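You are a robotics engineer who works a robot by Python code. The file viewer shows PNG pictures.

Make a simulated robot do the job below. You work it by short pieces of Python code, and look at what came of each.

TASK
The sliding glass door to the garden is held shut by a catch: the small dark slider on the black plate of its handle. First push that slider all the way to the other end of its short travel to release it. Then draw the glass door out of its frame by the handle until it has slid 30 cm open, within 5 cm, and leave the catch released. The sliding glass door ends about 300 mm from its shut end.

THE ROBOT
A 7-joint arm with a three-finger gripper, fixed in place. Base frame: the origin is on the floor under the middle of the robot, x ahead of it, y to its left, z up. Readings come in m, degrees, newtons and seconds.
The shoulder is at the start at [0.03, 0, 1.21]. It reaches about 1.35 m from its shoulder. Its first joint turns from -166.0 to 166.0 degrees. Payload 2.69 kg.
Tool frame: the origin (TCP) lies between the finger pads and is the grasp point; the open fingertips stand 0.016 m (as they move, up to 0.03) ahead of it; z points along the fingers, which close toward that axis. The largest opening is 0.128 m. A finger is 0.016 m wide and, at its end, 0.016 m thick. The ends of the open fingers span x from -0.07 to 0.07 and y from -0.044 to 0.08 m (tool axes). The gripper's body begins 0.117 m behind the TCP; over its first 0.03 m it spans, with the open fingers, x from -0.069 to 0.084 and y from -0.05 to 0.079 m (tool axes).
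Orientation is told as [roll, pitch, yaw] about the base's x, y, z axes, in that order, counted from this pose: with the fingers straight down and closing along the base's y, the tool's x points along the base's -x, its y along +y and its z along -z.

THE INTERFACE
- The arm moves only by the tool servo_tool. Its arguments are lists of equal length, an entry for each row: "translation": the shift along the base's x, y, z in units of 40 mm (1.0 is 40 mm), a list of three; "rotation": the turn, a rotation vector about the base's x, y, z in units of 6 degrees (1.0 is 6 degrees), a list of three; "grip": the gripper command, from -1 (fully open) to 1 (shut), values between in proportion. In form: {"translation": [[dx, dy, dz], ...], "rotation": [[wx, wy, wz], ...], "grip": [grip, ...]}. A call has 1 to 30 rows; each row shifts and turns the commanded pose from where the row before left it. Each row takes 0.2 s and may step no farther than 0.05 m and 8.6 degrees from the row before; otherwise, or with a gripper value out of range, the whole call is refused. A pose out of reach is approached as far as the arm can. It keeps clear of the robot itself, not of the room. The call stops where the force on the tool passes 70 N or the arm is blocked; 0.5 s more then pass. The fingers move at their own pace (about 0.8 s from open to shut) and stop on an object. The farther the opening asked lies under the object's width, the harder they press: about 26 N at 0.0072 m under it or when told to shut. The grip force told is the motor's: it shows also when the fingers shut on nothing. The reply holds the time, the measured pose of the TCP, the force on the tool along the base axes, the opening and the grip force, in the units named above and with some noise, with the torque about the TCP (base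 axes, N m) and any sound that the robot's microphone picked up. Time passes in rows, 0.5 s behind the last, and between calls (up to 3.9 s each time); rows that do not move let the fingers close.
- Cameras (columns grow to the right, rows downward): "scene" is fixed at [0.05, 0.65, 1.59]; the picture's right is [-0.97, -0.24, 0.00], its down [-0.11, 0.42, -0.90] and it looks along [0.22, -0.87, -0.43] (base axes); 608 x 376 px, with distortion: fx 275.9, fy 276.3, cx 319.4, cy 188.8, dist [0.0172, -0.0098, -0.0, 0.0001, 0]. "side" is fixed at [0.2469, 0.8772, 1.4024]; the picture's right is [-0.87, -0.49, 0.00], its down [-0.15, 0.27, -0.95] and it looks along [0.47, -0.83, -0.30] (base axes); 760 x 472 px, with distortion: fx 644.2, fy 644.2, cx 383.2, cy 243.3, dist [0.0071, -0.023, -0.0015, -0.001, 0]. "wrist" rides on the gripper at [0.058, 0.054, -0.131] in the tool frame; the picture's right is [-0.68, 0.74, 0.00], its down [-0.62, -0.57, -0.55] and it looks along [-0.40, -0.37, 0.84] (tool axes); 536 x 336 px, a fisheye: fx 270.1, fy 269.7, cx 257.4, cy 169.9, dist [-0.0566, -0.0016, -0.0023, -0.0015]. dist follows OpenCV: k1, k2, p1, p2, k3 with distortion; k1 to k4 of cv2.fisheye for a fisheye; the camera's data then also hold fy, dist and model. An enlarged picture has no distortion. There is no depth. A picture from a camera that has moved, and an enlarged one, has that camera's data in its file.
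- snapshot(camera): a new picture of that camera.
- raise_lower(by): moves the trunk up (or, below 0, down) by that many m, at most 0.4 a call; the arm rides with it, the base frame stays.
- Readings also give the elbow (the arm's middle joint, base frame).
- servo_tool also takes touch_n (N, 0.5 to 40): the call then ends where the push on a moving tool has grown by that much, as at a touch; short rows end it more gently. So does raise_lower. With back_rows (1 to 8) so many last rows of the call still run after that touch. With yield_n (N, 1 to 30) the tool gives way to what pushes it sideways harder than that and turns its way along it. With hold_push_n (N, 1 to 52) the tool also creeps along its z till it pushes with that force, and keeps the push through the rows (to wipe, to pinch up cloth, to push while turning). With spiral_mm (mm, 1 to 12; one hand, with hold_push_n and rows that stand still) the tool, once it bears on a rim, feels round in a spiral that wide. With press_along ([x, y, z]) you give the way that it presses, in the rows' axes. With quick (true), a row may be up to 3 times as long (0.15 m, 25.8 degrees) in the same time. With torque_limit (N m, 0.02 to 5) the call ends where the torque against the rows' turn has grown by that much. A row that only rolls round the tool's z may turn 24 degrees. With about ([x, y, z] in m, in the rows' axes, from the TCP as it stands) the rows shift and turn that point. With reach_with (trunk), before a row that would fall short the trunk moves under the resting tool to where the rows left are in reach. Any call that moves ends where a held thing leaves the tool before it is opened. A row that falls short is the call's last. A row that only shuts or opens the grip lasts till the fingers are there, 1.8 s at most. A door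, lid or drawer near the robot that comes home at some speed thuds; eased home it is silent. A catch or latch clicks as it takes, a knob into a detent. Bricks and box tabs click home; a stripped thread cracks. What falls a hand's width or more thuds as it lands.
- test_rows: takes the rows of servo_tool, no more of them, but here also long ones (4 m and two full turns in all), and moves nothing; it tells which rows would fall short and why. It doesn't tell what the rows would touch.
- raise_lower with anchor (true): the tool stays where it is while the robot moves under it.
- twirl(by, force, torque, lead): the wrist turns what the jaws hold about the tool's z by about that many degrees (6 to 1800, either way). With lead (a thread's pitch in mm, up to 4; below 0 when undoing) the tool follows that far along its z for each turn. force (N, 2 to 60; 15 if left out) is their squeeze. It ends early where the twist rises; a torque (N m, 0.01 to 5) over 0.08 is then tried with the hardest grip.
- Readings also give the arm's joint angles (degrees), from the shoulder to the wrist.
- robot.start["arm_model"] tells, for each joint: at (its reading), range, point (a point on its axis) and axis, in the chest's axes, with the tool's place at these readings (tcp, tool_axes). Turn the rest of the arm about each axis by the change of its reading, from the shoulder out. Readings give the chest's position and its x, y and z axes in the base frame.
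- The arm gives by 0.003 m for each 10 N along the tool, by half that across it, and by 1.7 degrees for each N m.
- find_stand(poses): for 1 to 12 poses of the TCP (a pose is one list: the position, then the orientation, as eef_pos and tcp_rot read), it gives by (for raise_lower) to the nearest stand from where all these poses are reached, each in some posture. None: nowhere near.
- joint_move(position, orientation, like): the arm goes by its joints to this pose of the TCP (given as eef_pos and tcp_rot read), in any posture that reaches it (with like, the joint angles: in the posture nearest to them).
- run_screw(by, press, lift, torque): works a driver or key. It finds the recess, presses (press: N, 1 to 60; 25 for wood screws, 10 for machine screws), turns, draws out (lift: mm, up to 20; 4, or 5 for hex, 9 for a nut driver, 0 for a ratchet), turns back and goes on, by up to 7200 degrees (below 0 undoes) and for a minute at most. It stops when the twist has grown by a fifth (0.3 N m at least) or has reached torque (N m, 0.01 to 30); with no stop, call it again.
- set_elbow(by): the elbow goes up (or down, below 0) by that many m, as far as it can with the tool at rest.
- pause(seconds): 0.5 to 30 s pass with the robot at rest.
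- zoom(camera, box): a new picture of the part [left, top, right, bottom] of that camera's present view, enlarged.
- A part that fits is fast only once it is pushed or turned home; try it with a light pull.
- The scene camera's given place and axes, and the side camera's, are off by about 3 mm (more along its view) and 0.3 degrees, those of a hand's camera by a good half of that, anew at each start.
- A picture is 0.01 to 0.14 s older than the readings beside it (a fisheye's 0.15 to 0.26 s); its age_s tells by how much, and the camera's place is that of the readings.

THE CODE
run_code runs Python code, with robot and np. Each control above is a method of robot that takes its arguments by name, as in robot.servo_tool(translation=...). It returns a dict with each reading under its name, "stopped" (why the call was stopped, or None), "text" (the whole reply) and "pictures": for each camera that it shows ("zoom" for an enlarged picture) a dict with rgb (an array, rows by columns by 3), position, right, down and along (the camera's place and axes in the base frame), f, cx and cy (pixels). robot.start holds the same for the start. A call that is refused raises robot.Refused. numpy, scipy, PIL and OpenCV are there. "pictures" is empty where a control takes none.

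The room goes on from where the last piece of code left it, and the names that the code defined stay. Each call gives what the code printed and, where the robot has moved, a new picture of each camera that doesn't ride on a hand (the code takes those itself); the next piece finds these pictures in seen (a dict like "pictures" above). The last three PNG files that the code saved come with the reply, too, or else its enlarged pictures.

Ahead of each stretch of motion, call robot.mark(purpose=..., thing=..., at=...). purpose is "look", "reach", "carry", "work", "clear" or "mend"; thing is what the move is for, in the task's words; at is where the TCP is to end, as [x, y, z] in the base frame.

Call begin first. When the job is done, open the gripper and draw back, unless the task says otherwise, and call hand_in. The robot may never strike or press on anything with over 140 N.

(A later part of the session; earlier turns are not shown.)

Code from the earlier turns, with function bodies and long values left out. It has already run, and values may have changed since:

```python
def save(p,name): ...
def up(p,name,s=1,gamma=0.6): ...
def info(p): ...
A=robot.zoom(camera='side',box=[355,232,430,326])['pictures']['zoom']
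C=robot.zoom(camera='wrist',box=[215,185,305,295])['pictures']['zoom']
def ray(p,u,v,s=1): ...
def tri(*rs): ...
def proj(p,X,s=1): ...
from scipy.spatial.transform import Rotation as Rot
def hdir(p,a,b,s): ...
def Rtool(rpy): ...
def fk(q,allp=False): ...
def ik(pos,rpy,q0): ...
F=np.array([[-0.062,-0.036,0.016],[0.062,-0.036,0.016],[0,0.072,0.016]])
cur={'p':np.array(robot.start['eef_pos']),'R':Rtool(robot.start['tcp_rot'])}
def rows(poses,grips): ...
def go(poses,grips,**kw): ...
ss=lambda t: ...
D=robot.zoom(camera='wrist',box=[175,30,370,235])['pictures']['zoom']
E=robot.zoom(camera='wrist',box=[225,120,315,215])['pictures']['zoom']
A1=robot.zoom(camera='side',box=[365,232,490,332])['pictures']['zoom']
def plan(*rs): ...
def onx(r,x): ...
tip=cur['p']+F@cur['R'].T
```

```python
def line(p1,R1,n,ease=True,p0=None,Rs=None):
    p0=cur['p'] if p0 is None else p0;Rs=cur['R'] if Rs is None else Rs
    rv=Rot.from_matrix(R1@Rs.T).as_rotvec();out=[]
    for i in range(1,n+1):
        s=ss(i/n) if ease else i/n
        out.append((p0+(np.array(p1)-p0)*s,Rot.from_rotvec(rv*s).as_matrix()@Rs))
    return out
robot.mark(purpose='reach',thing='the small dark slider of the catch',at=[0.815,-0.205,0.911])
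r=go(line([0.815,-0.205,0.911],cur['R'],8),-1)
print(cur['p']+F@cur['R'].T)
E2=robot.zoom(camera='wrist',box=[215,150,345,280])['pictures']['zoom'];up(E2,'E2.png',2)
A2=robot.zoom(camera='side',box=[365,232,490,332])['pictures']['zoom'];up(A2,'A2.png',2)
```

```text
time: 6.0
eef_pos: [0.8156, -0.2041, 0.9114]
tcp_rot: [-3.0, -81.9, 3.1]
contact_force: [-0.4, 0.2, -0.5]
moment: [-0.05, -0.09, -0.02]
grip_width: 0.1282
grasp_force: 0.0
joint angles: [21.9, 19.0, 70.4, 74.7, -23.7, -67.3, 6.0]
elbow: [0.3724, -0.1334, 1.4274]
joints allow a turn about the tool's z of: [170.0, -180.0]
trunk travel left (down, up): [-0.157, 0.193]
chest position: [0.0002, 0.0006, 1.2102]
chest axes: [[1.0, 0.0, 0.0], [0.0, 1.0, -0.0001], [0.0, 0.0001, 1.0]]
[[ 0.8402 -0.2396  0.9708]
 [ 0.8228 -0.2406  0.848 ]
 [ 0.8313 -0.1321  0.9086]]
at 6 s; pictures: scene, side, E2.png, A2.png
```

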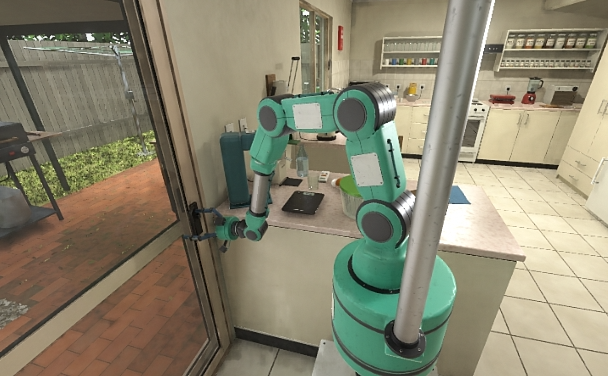

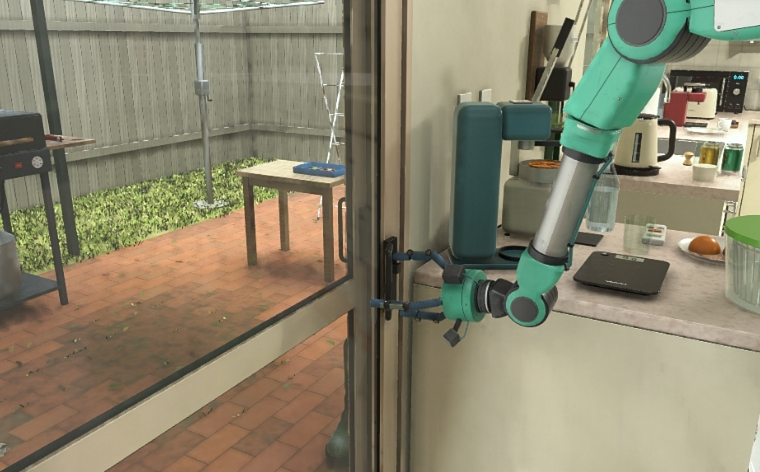

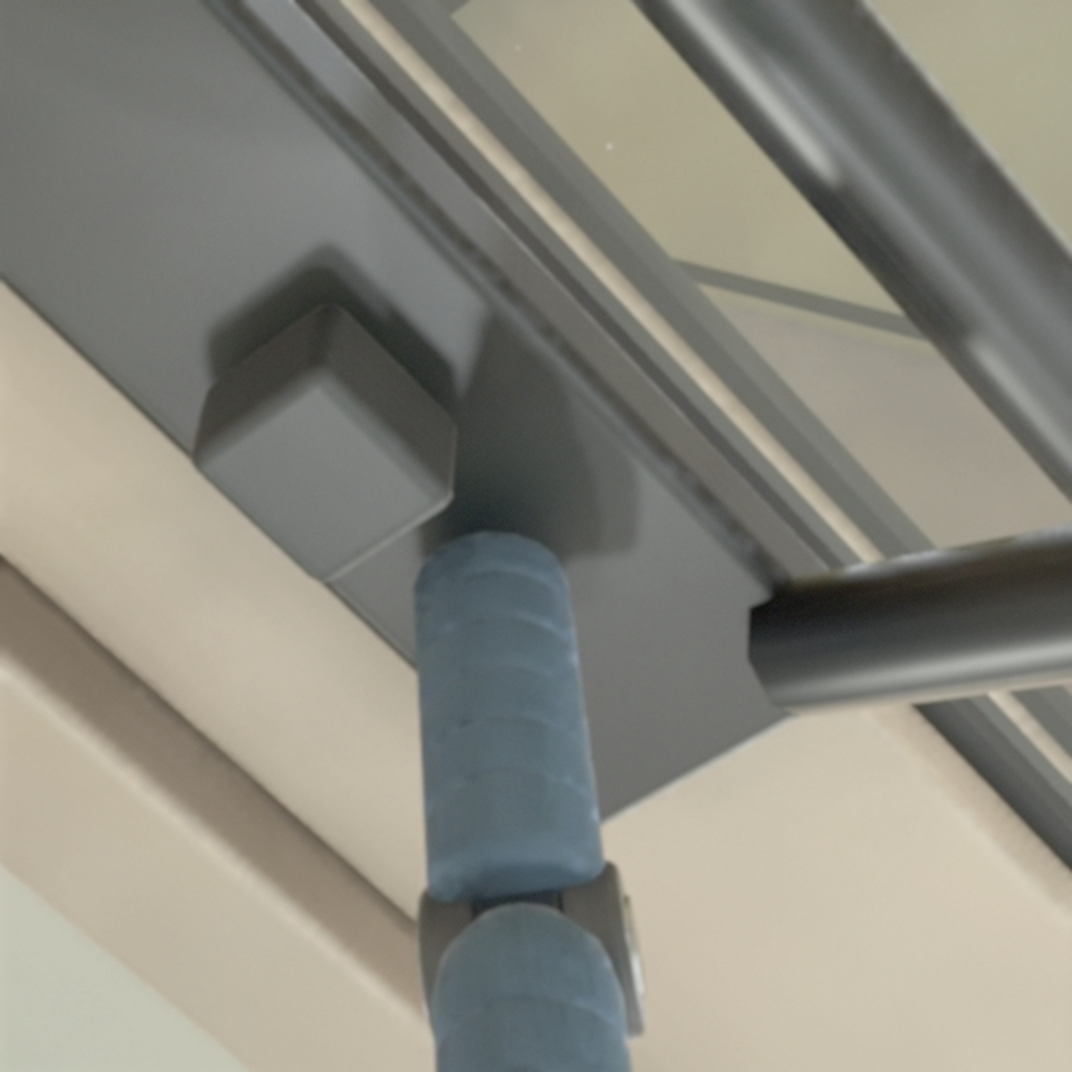

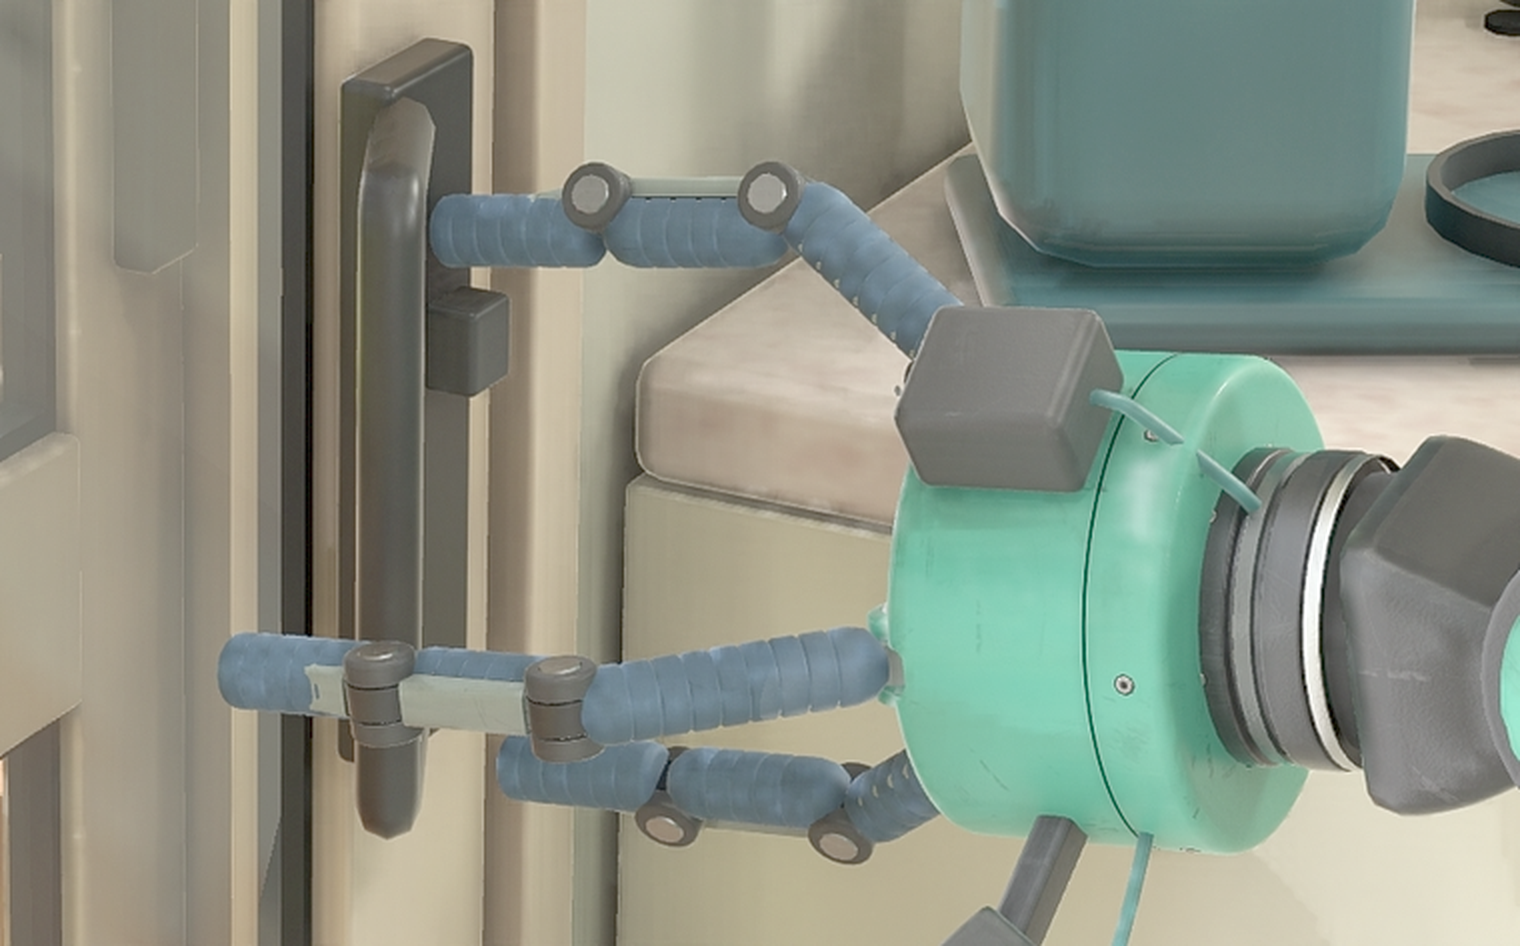

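```python
robot.mark(purpose='work',thing='the small dark slider of the catch',at=[0.815,-0.204,0.885])
r=go(line(cur['p']+[0,0,-0.05],cur['R'],25,ease=False),-1,touch_n=12)
print(cur['p']+F@cur['R'].T)
E3=robot.zoom(camera='wrist',box=[215,150,345,280])['pictures']['zoom'];up(E3,'E3.png',2)
A3=robot.zoom(camera='side',box=[365,232,490,332])['pictures']['zoom'];up(A3,'A3.png',2)
```

```text
time: 11.2
eef_pos: [0.8172, -0.205, 0.8723]
tcp_rot: [-5.5, -82.6, 5.3]
contact_force: [-0.1, -0.8, 2.9]
moment: [-0.08, -0.09, -0.05]
grip_width: 0.1282
grasp_force: 0.5
joint angles: [21.7, 24.0, 71.2, 71.0, -22.7, -69.8, 4.6]
elbow: [0.3846, -0.1418, 1.3937]
joints allow a turn about the tool's z of: [170.0, -180.0]
trunk travel left (down, up): [-0.157, 0.193]
chest position: [0.0002, 0.0005, 1.2101]
chest axes: [[1.0, 0.0, 0.0], [0.0, 1.0, 0.0], [0.0, 0.0, 1.0]]
stopped in row 24: the force on the tool changed by as much as was asked; the commanded pose now lies on the row's line, as far along as the tool got
[[ 0.8409 -0.2403  0.9322]
 [ 0.825  -0.2418  0.8092]
 [ 0.8333 -0.1331  0.8694]]
at 11 s; pictures: scene, side, E3.png, A3.png
```

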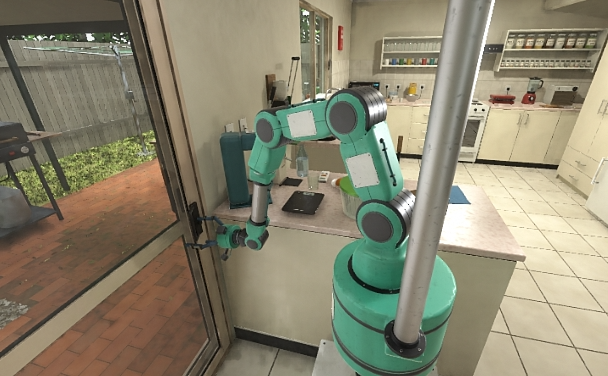

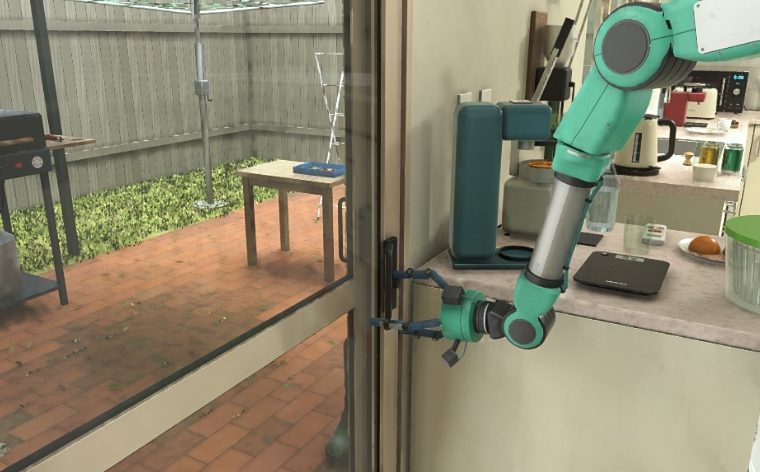

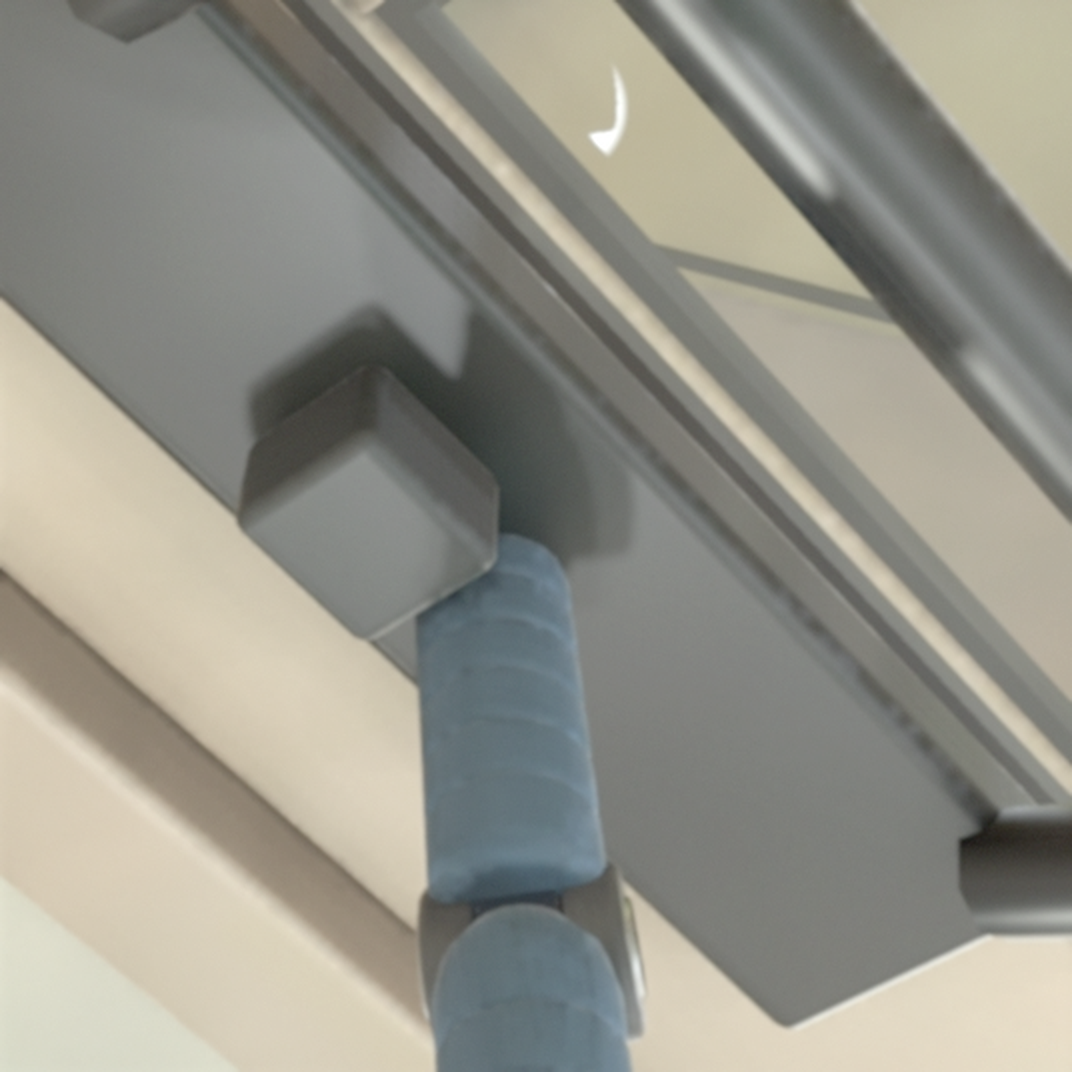

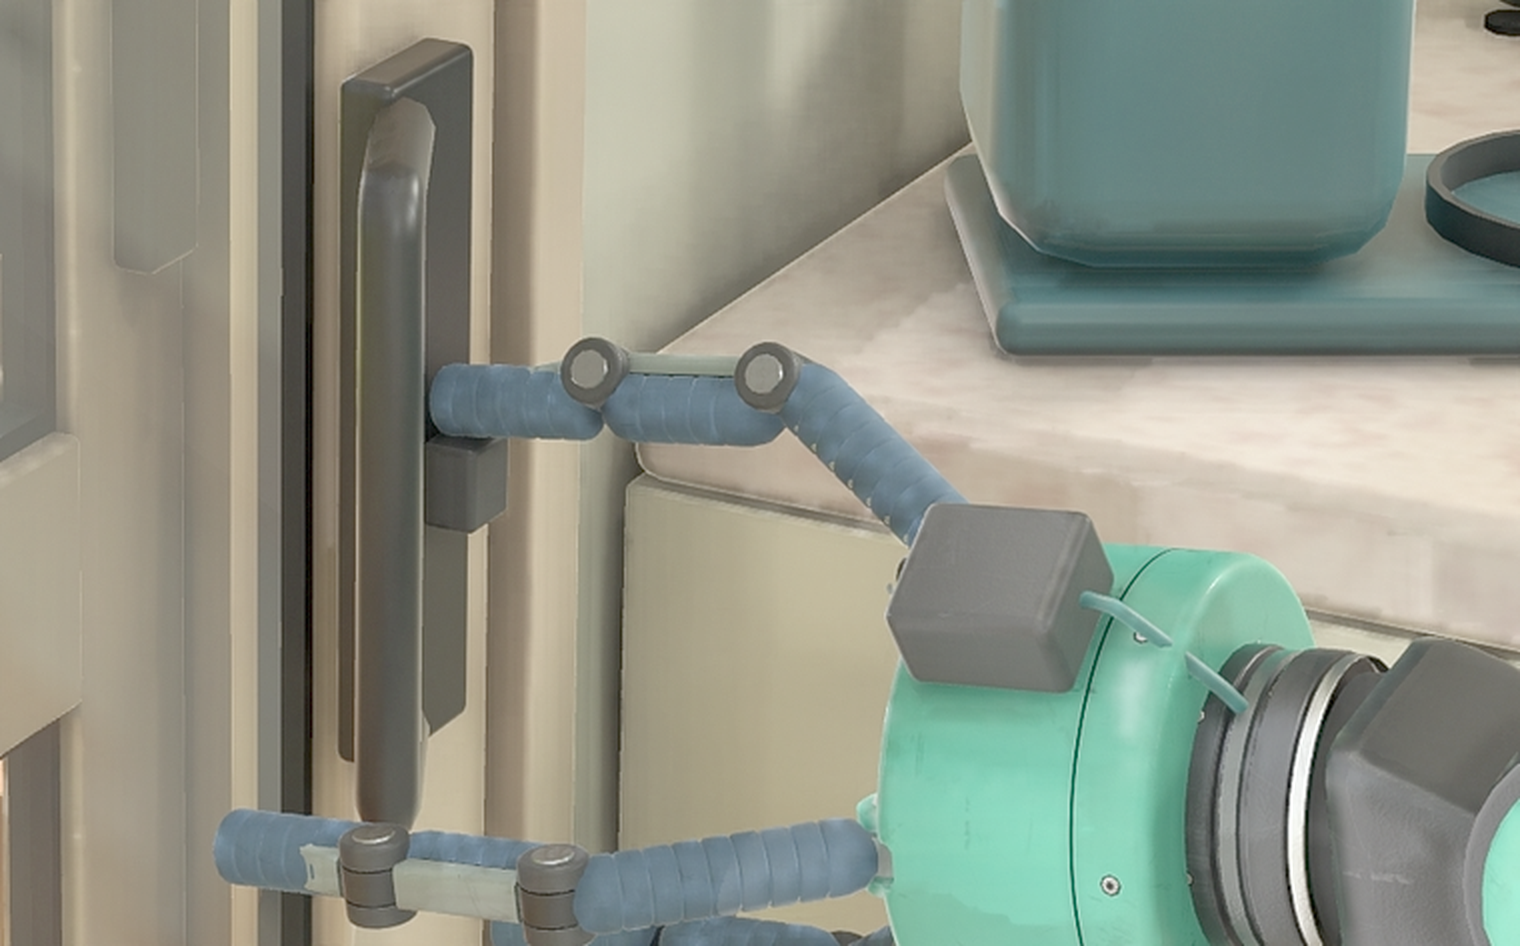

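```python
print('slider top near before/after',onx(ray(E2,452,497,2),0.8292),onx(ray(E3,495,562,2),0.8292))
print('bar',plan(ray(C,616,200,2),ray(E3,850,170,2)),plan(ray(C,616,200,2),ray(E2,860,160,2)))
def finger_pts(p,R,w):
    rr=w/2+0.008;L=0.062
    tz=0.030-(L-np.sqrt(L*L-(rr-0.033)**2))
    out=[]
    for d in ((-0.866,-0.5),(0.866,-0.5),(0,1)):
        out.append([p+R@np.array([d[0]*rr,d[1]*rr,z]) for z in np.linspace(tz-0.007,tz-0.07,14)])
    return np.array(out)
def dseg(P,a,b):
    a=np.array(a);b=np.array(b);t=np.clip((P-a)@(b-a)/((b-a)@(b-a)),0,1);return np.linalg.norm(P-(a+t[...,None]*(b-a)),axis=-1)
def dbox(P,lo,hi): return np.linalg.norm(np.maximum(0,np.maximum(np.array(lo)-P,P-np.array(hi))),axis=-1)
def clear(p,R,w,dy=0):
    P=finger_pts(p-[0,dy,0],R,w)
    d={'bar':dseg(P,[.82,-.178,.86],[.82,-.178,.997])-.007,'lo':dseg(P,[.82,-.178,.86],[.844,-.224,.86])-.007,'hi':dseg(P,[.82,-.178,.997],[.844,-.224,.997])-.007,
       'plate':dbox(P,[.8436,-.257,.849],[.86,-.217,1.008]),'slider':dbox(P,[.829,-.249,.903],[.845,-.231,.923]),'stile':dbox(P,[.856,-.3,0],[.9,-.205,2])}
    return {k:int(round((v.min()-.009)*1000)) for k,v in d.items()}
p0=cur['p'].copy();Rs=cur['R'].copy();pg=np.array([0.812,-0.183,0.931]);Rg=Rtool([0,-87,0])
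rv=Rot.from_matrix(Rg@Rs.T).as_rotvec()
c1=p0+[-0.022,0,0.028];c2=pg+[-0.035,-0.004,0]
poses=[];grips=[];n=11
for i in range(1,n+1):
    s=0.5*ss(i/n)+0.5*i/n
    p=(1-s)**3*p0+3*s*(1-s)**2*c1+3*s*s*(1-s)*c2+s**3*pg
    R=Rot.from_rotvec(rv*s).as_matrix()@Rs
    w=0.128-(0.128-0.055)*ss((i-2)/6)
    wl=0.128-(0.128-0.055)*ss((i-4.5)/6);we=0.128-(0.128-0.055)*ss((i-1.3)/6)
    poses.append((p,R));grips.append(1-2*w/0.128)
    print(p,round(w,3),clear(p,R,we),list(clear(p,R,wl).values()))
```

```text
slider top near before/after [ 0.8292 -0.2286  0.9528] [ 0.8292 -0.2303  0.9219]
bar [ 0.823  -0.1797] [ 0.821  -0.1781]
[ 0.8135 -0.2048  0.8771] 0.128 {'bar': 29, 'lo': 32, 'hi': 46, 'plate': 4, 'slider': 6, 'stile': 17} [29, 32, 46, 4, 6, 17]
[ 0.8087 -0.2041  0.8837] 0.128 {'bar': 28, 'lo': 34, 'hi': 42, 'plate': 9, 'slider': 12, 'stile': 21} [30, 35, 42, 10, 13, 22]
[ 0.8033 -0.2026  0.8914] 0.123 {'bar': 24, 'lo': 27, 'hi': 40, 'plate': 11, 'slider': 15, 'stile': 23} [32, 36, 37, 15, 22, 28]
[ 0.7983 -0.2002  0.8999] 0.109 {'bar': 18, 'lo': 17, 'hi': 39, 'plate': 13, 'slider': 16, 'stile': 25} [35, 34, 32, 21, 32, 33]
[ 0.7945 -0.1972  0.9082] 0.092 {'bar': 13, 'lo': 12, 'hi': 38, 'plate': 15, 'slider': 19, 'stile': 27} [38, 31, 28, 25, 41, 37]
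[ 0.7925 -0.1938  0.9158] 0.074 {'bar': 9, 'lo': 15, 'hi': 36, 'plate': 17, 'slider': 24, 'stile': 29} [34, 24, 24, 24, 44, 36]
[ 0.7929 -0.1904  0.9221] 0.06 {'bar': 8, 'lo': 20, 'hi': 32, 'plate': 18, 'slider': 22, 'stile': 29} [26, 17, 19, 20, 32, 33]
[ 0.7958 -0.1875  0.9266] 0.055 {'bar': 10, 'lo': 22, 'hi': 27, 'plate': 17, 'slider': 21, 'stile': 26} [18, 15, 17, 16, 23, 27]
[ 0.8006 -0.1853  0.9294] 0.055 {'bar': 9, 'lo': 23, 'hi': 23, 'plate': 14, 'slider': 20, 'stile': 22} [12, 19, 18, 12, 19, 22]
[ 0.8065 -0.1838  0.9307] 0.055 {'bar': 8, 'lo': 23, 'hi': 21, 'plate': 11, 'slider': 21, 'stile': 16} [8, 22, 20, 11, 20, 16]
[ 0.812 -0.183  0.931] 0.055 {'bar': 7, 'lo': 23, 'hi': 20, 'plate': 9, 'slider': 21, 'stile': 11} [7, 23, 20, 9, 21, 11]
at 11 s; pictures: none, as the robot has not moved
```

```python
robot.mark(purpose='reach',thing='the handle of the sliding glass door',at=pg.tolist())
r=go(poses+[poses[-1]]*2,grips+[1,1])
G=robot.zoom(camera='wrist',box=[170,60,400,290])['pictures']['zoom'];up(G,'G.png',2)
A4=robot.zoom(camera='side',box=[365,232,490,332])['pictures']['zoom'];up(A4,'A4.png',2)
print(robot.test_rows(**rows(line(cur['p']+[0,0.3,0],cur['R'],30),1))['text'])
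```

```text
time: 14.6
eef_pos: [0.8123, -0.183, 0.93]
tcp_rot: [6.5, -86.0, -6.3]
contact_force: [1.1, -3.9, 0.1]
mean force: [1.22, -4.51, -0.08]
moment: [-0.05, 0.0, -0.13]
grip_width: 0.0232
grasp_force: 25.6
joint angles: [20.2, 17.9, 71.6, 75.6, -21.4, -72.3, 5.8]
elbow: [0.366, -0.1244, 1.4286]
joints allow a turn about the tool's z of: [170.0, -180.0]
trunk travel left (down, up): [-0.157, 0.193]
chest position: [0.0005, 0.0002, 1.2102]
chest axes: [[1.0, 0.0, -0.0002], [0.0, 1.0, 0.0002], [0.0002, -0.0002, 1.0]]
every row is in reach
at 15 s; pictures: scene, side, G.png, A4.png
```

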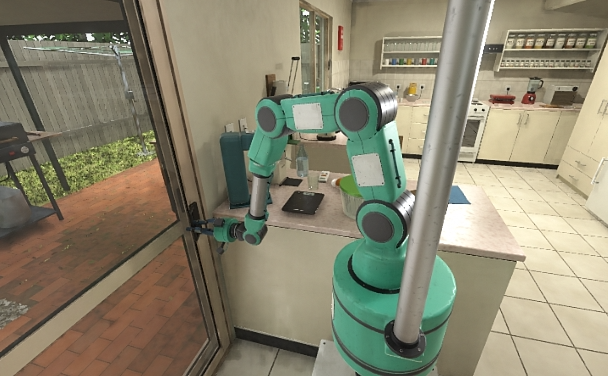

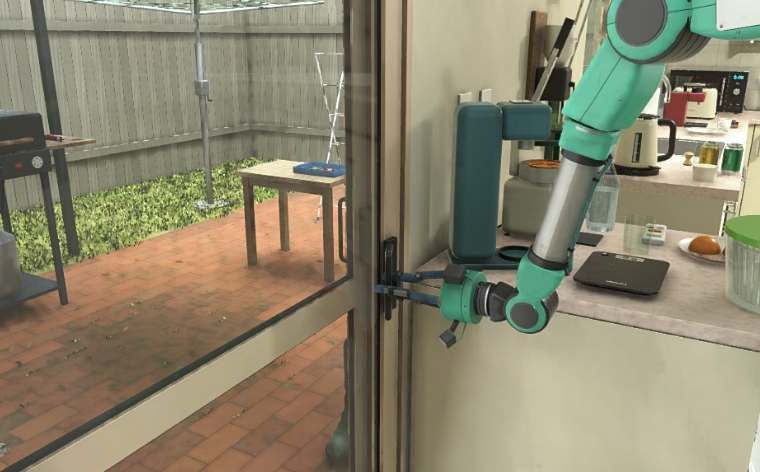

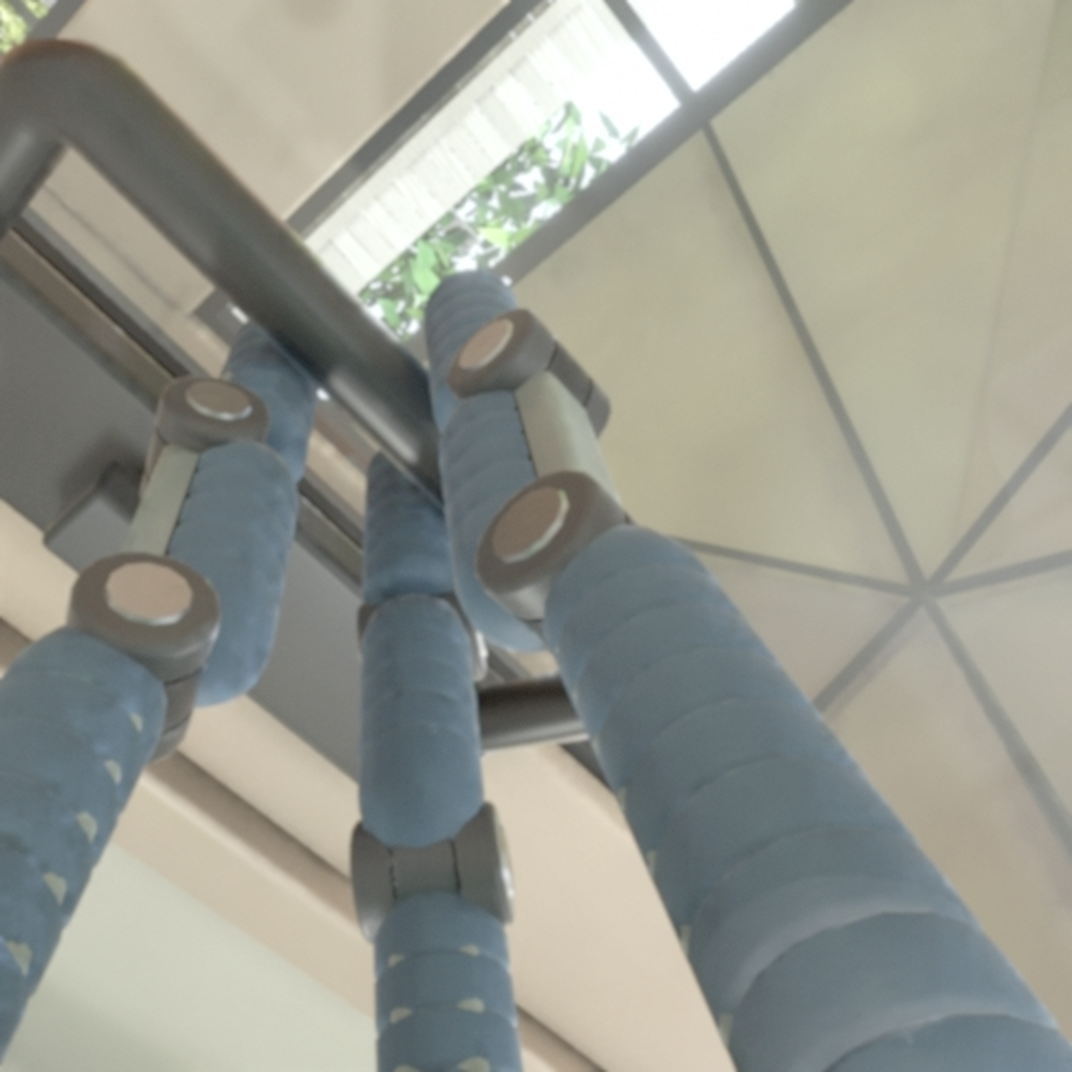

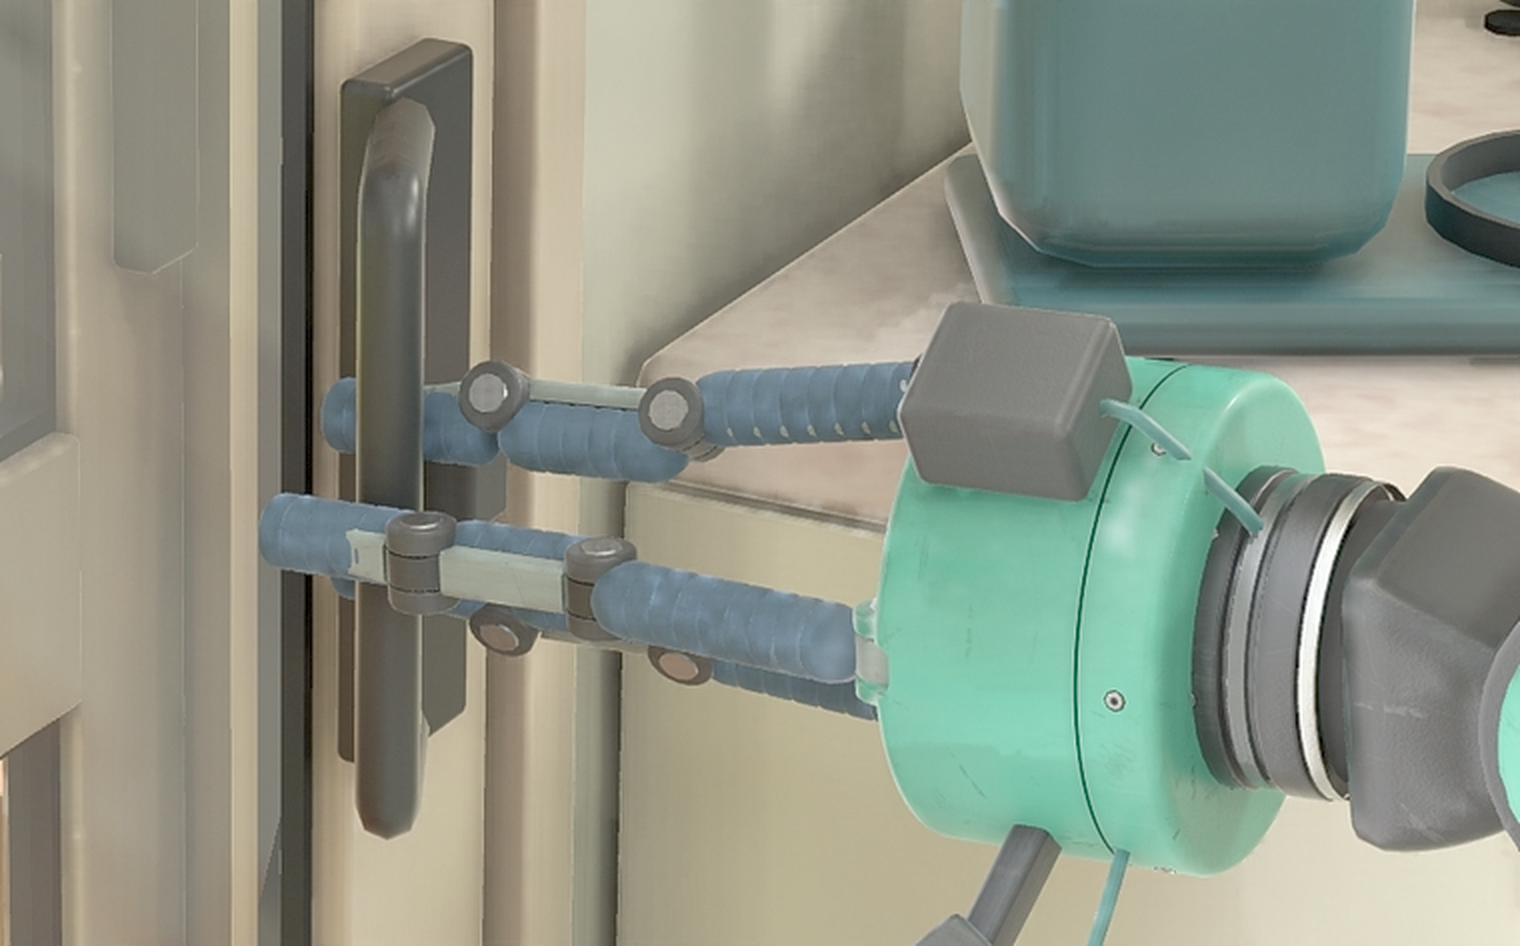

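```python
y_shut=cur['p'][1]
robot.mark(purpose='work',thing='the sliding glass door',at=[0.812,0.118,0.93])
r=go(line(cur['p']+[0,0.035,0],cur['R'],8,ease=False),1,touch_n=38)
A5=robot.zoom(camera='side',box=[350,232,475,332])['pictures']['zoom'];up(A5,'A5.png',2)
```

```text
time: 16.7
eef_pos: [0.8126, -0.1515, 0.9292]
tcp_rot: [5.8, -86.2, -6.0]
contact_force: [0.7, -11.1, -0.5]
moment: [-0.06, -0.32, -0.15]
grip_width: 0.0227
grasp_force: 25.4
joint angles: [16.7, 17.0, 72.3, 76.7, -17.5, -72.7, 4.6]
elbow: [0.3722, -0.1022, 1.4319]
joints allow a turn about the tool's z of: [170.0, -180.0]
trunk travel left (down, up): [-0.157, 0.193]
chest position: [0.0006, -0.0, 1.2102]
chest axes: [[1.0, 0.0, -0.0003], [0.0, 1.0, 0.0005], [0.0003, -0.0005, 1.0]]
at 17 s; pictures: scene, side, A5.png
```

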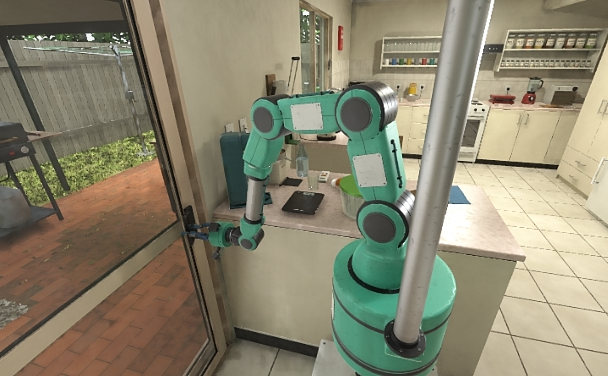

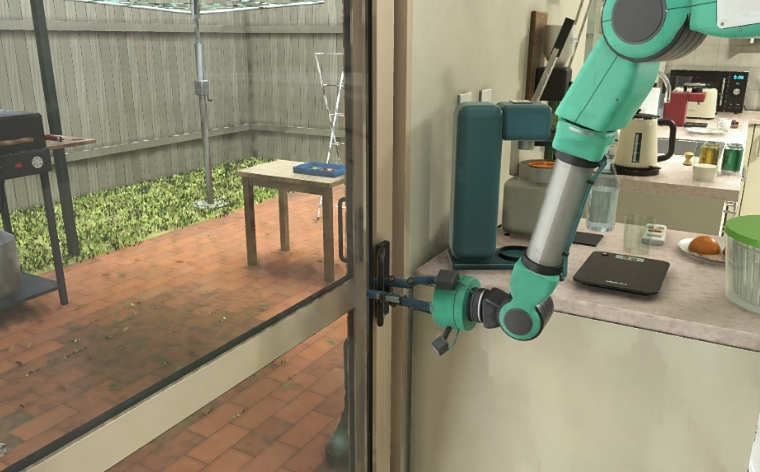

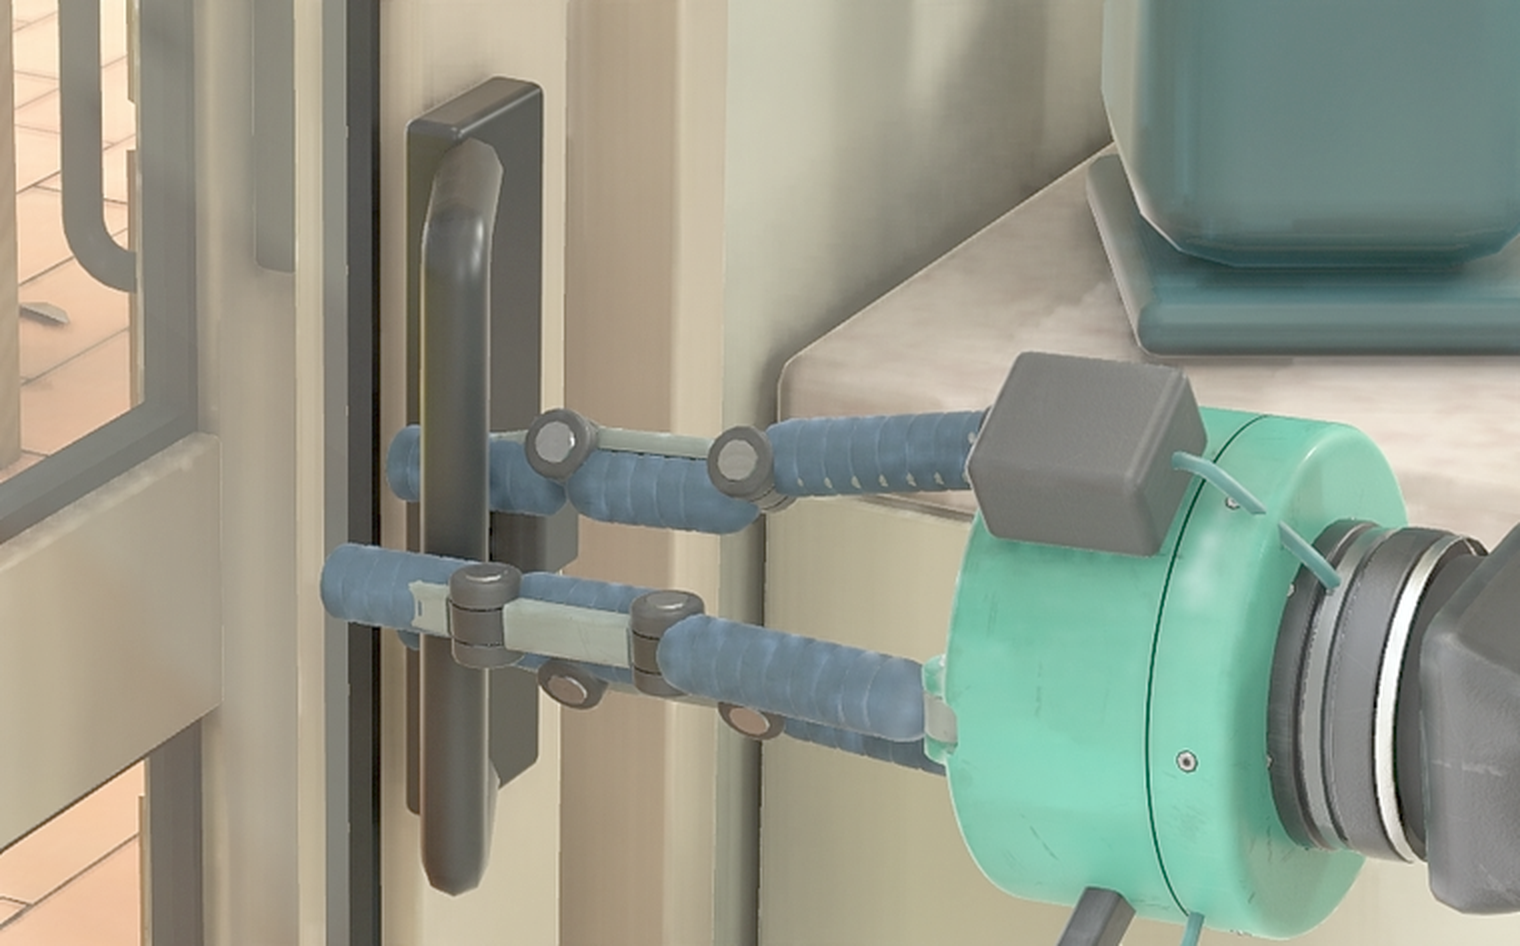

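```python
r=go(line([cur['p'][0],y_shut+0.301,cur['p'][2]],cur['R'],26),1)
print('slid',cur['p'][1]-y_shut)
A6=robot.zoom(camera='side',box=[220,260,380,400])['pictures']['zoom'];up(A6,'A6.png',2)
```

```text
time: 22.1
eef_pos: [0.8112, 0.1192, 0.9281]
tcp_rot: [6.6, -86.2, -6.7]
contact_force: [2.7, -11.1, 0.3]
moment: [-0.05, 0.42, -0.15]
grip_width: 0.0227
grasp_force: 25.7
joint angles: [-13.4, 16.6, 72.6, 77.5, 14.1, -73.4, -2.8]
elbow: [0.3733, 0.0851, 1.4336]
joints allow a turn about the tool's z of: [170.0, -170.0]
trunk travel left (down, up): [-0.157, 0.193]
chest position: [0.0005, -0.0, 1.2102]
chest axes: [[1.0, 0.0, -0.0002], [0.0, 1.0, 0.0004], [0.0002, -0.0004, 1.0]]
slid 0.3022
at 22 s; pictures: scene, side, A6.png
```

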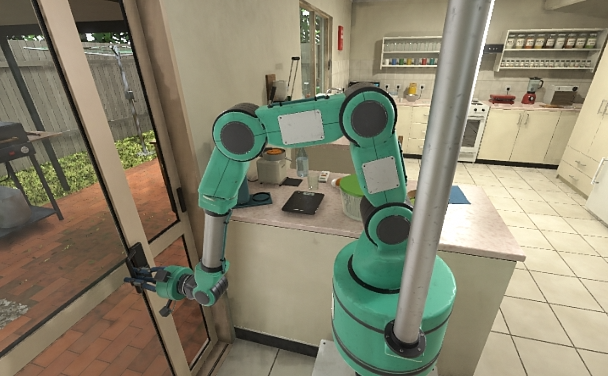

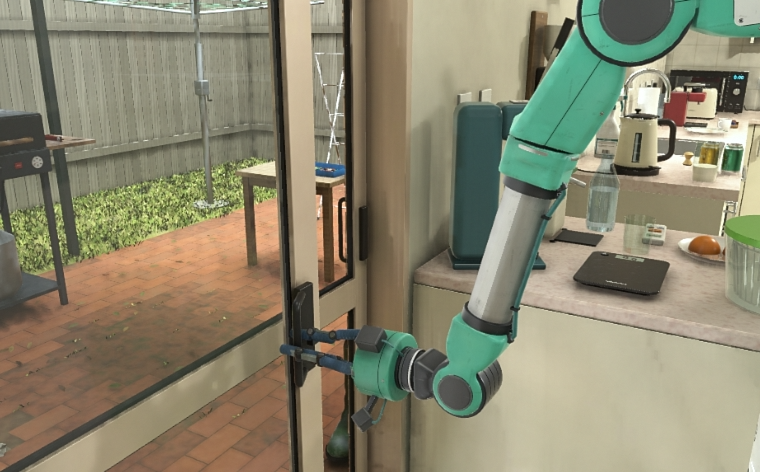

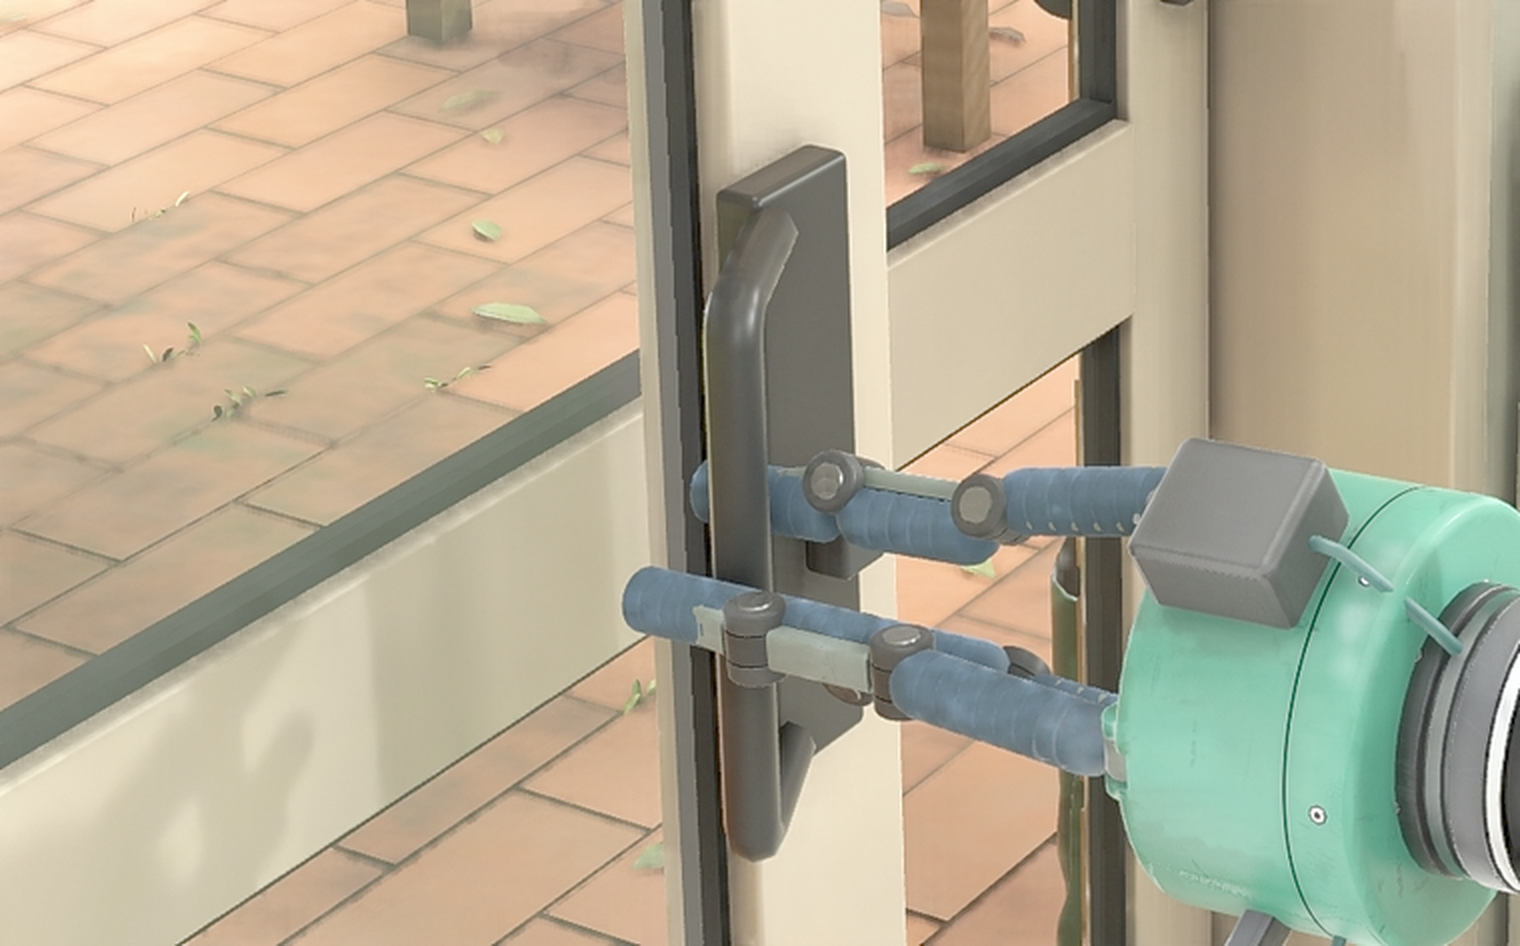

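```python
pe=cur['p']+[-0.13,0,0.01]
robot.mark(purpose='clear',thing='the handle of the sliding glass door',at=pe.tolist())
g0=1-2*0.055/0.128
ps=[(cur['p'].copy(),cur['R'].copy())]+line(pe,cur['R'],10)
gs=[g0]*6+[-1]*5
t=robot.test_rows(**rows(ps,gs));print(t['text'])
r=go(ps,gs)
D2=robot.zoom(camera='wrist',box=[190,20,380,210])['pictures']['zoom'];up(D2,'D2.png',2)
A7=robot.zoom(camera='side',box=[220,260,380,400])['pictures']['zoom'];up(A7,'A7.png',2)
```

```text
every row is in reach
time: 25.6
eef_pos: [0.6797, 0.1216, 0.9397]
tcp_rot: [11.0, -86.5, -10.9]
contact_force: [0.6, 0.3, -0.4]
moment: [0.02, 0.02, 0.01]
grip_width: 0.1281
grasp_force: 0.1
joint angles: [-18.2, 6.6, 78.6, 90.8, 18.2, -82.7, -0.6]
elbow: [0.3275, 0.0947, 1.4617]
joints allow a turn about the tool's z of: [170.0, -170.0]
trunk travel left (down, up): [-0.157, 0.193]
chest position: [0.0002, 0.0005, 1.2102]
chest axes: [[1.0, 0.0, 0.0], [0.0, 1.0, 0.0], [0.0, 0.0, 1.0]]
at 26 s; pictures: scene, side, D2.png, A7.png
```

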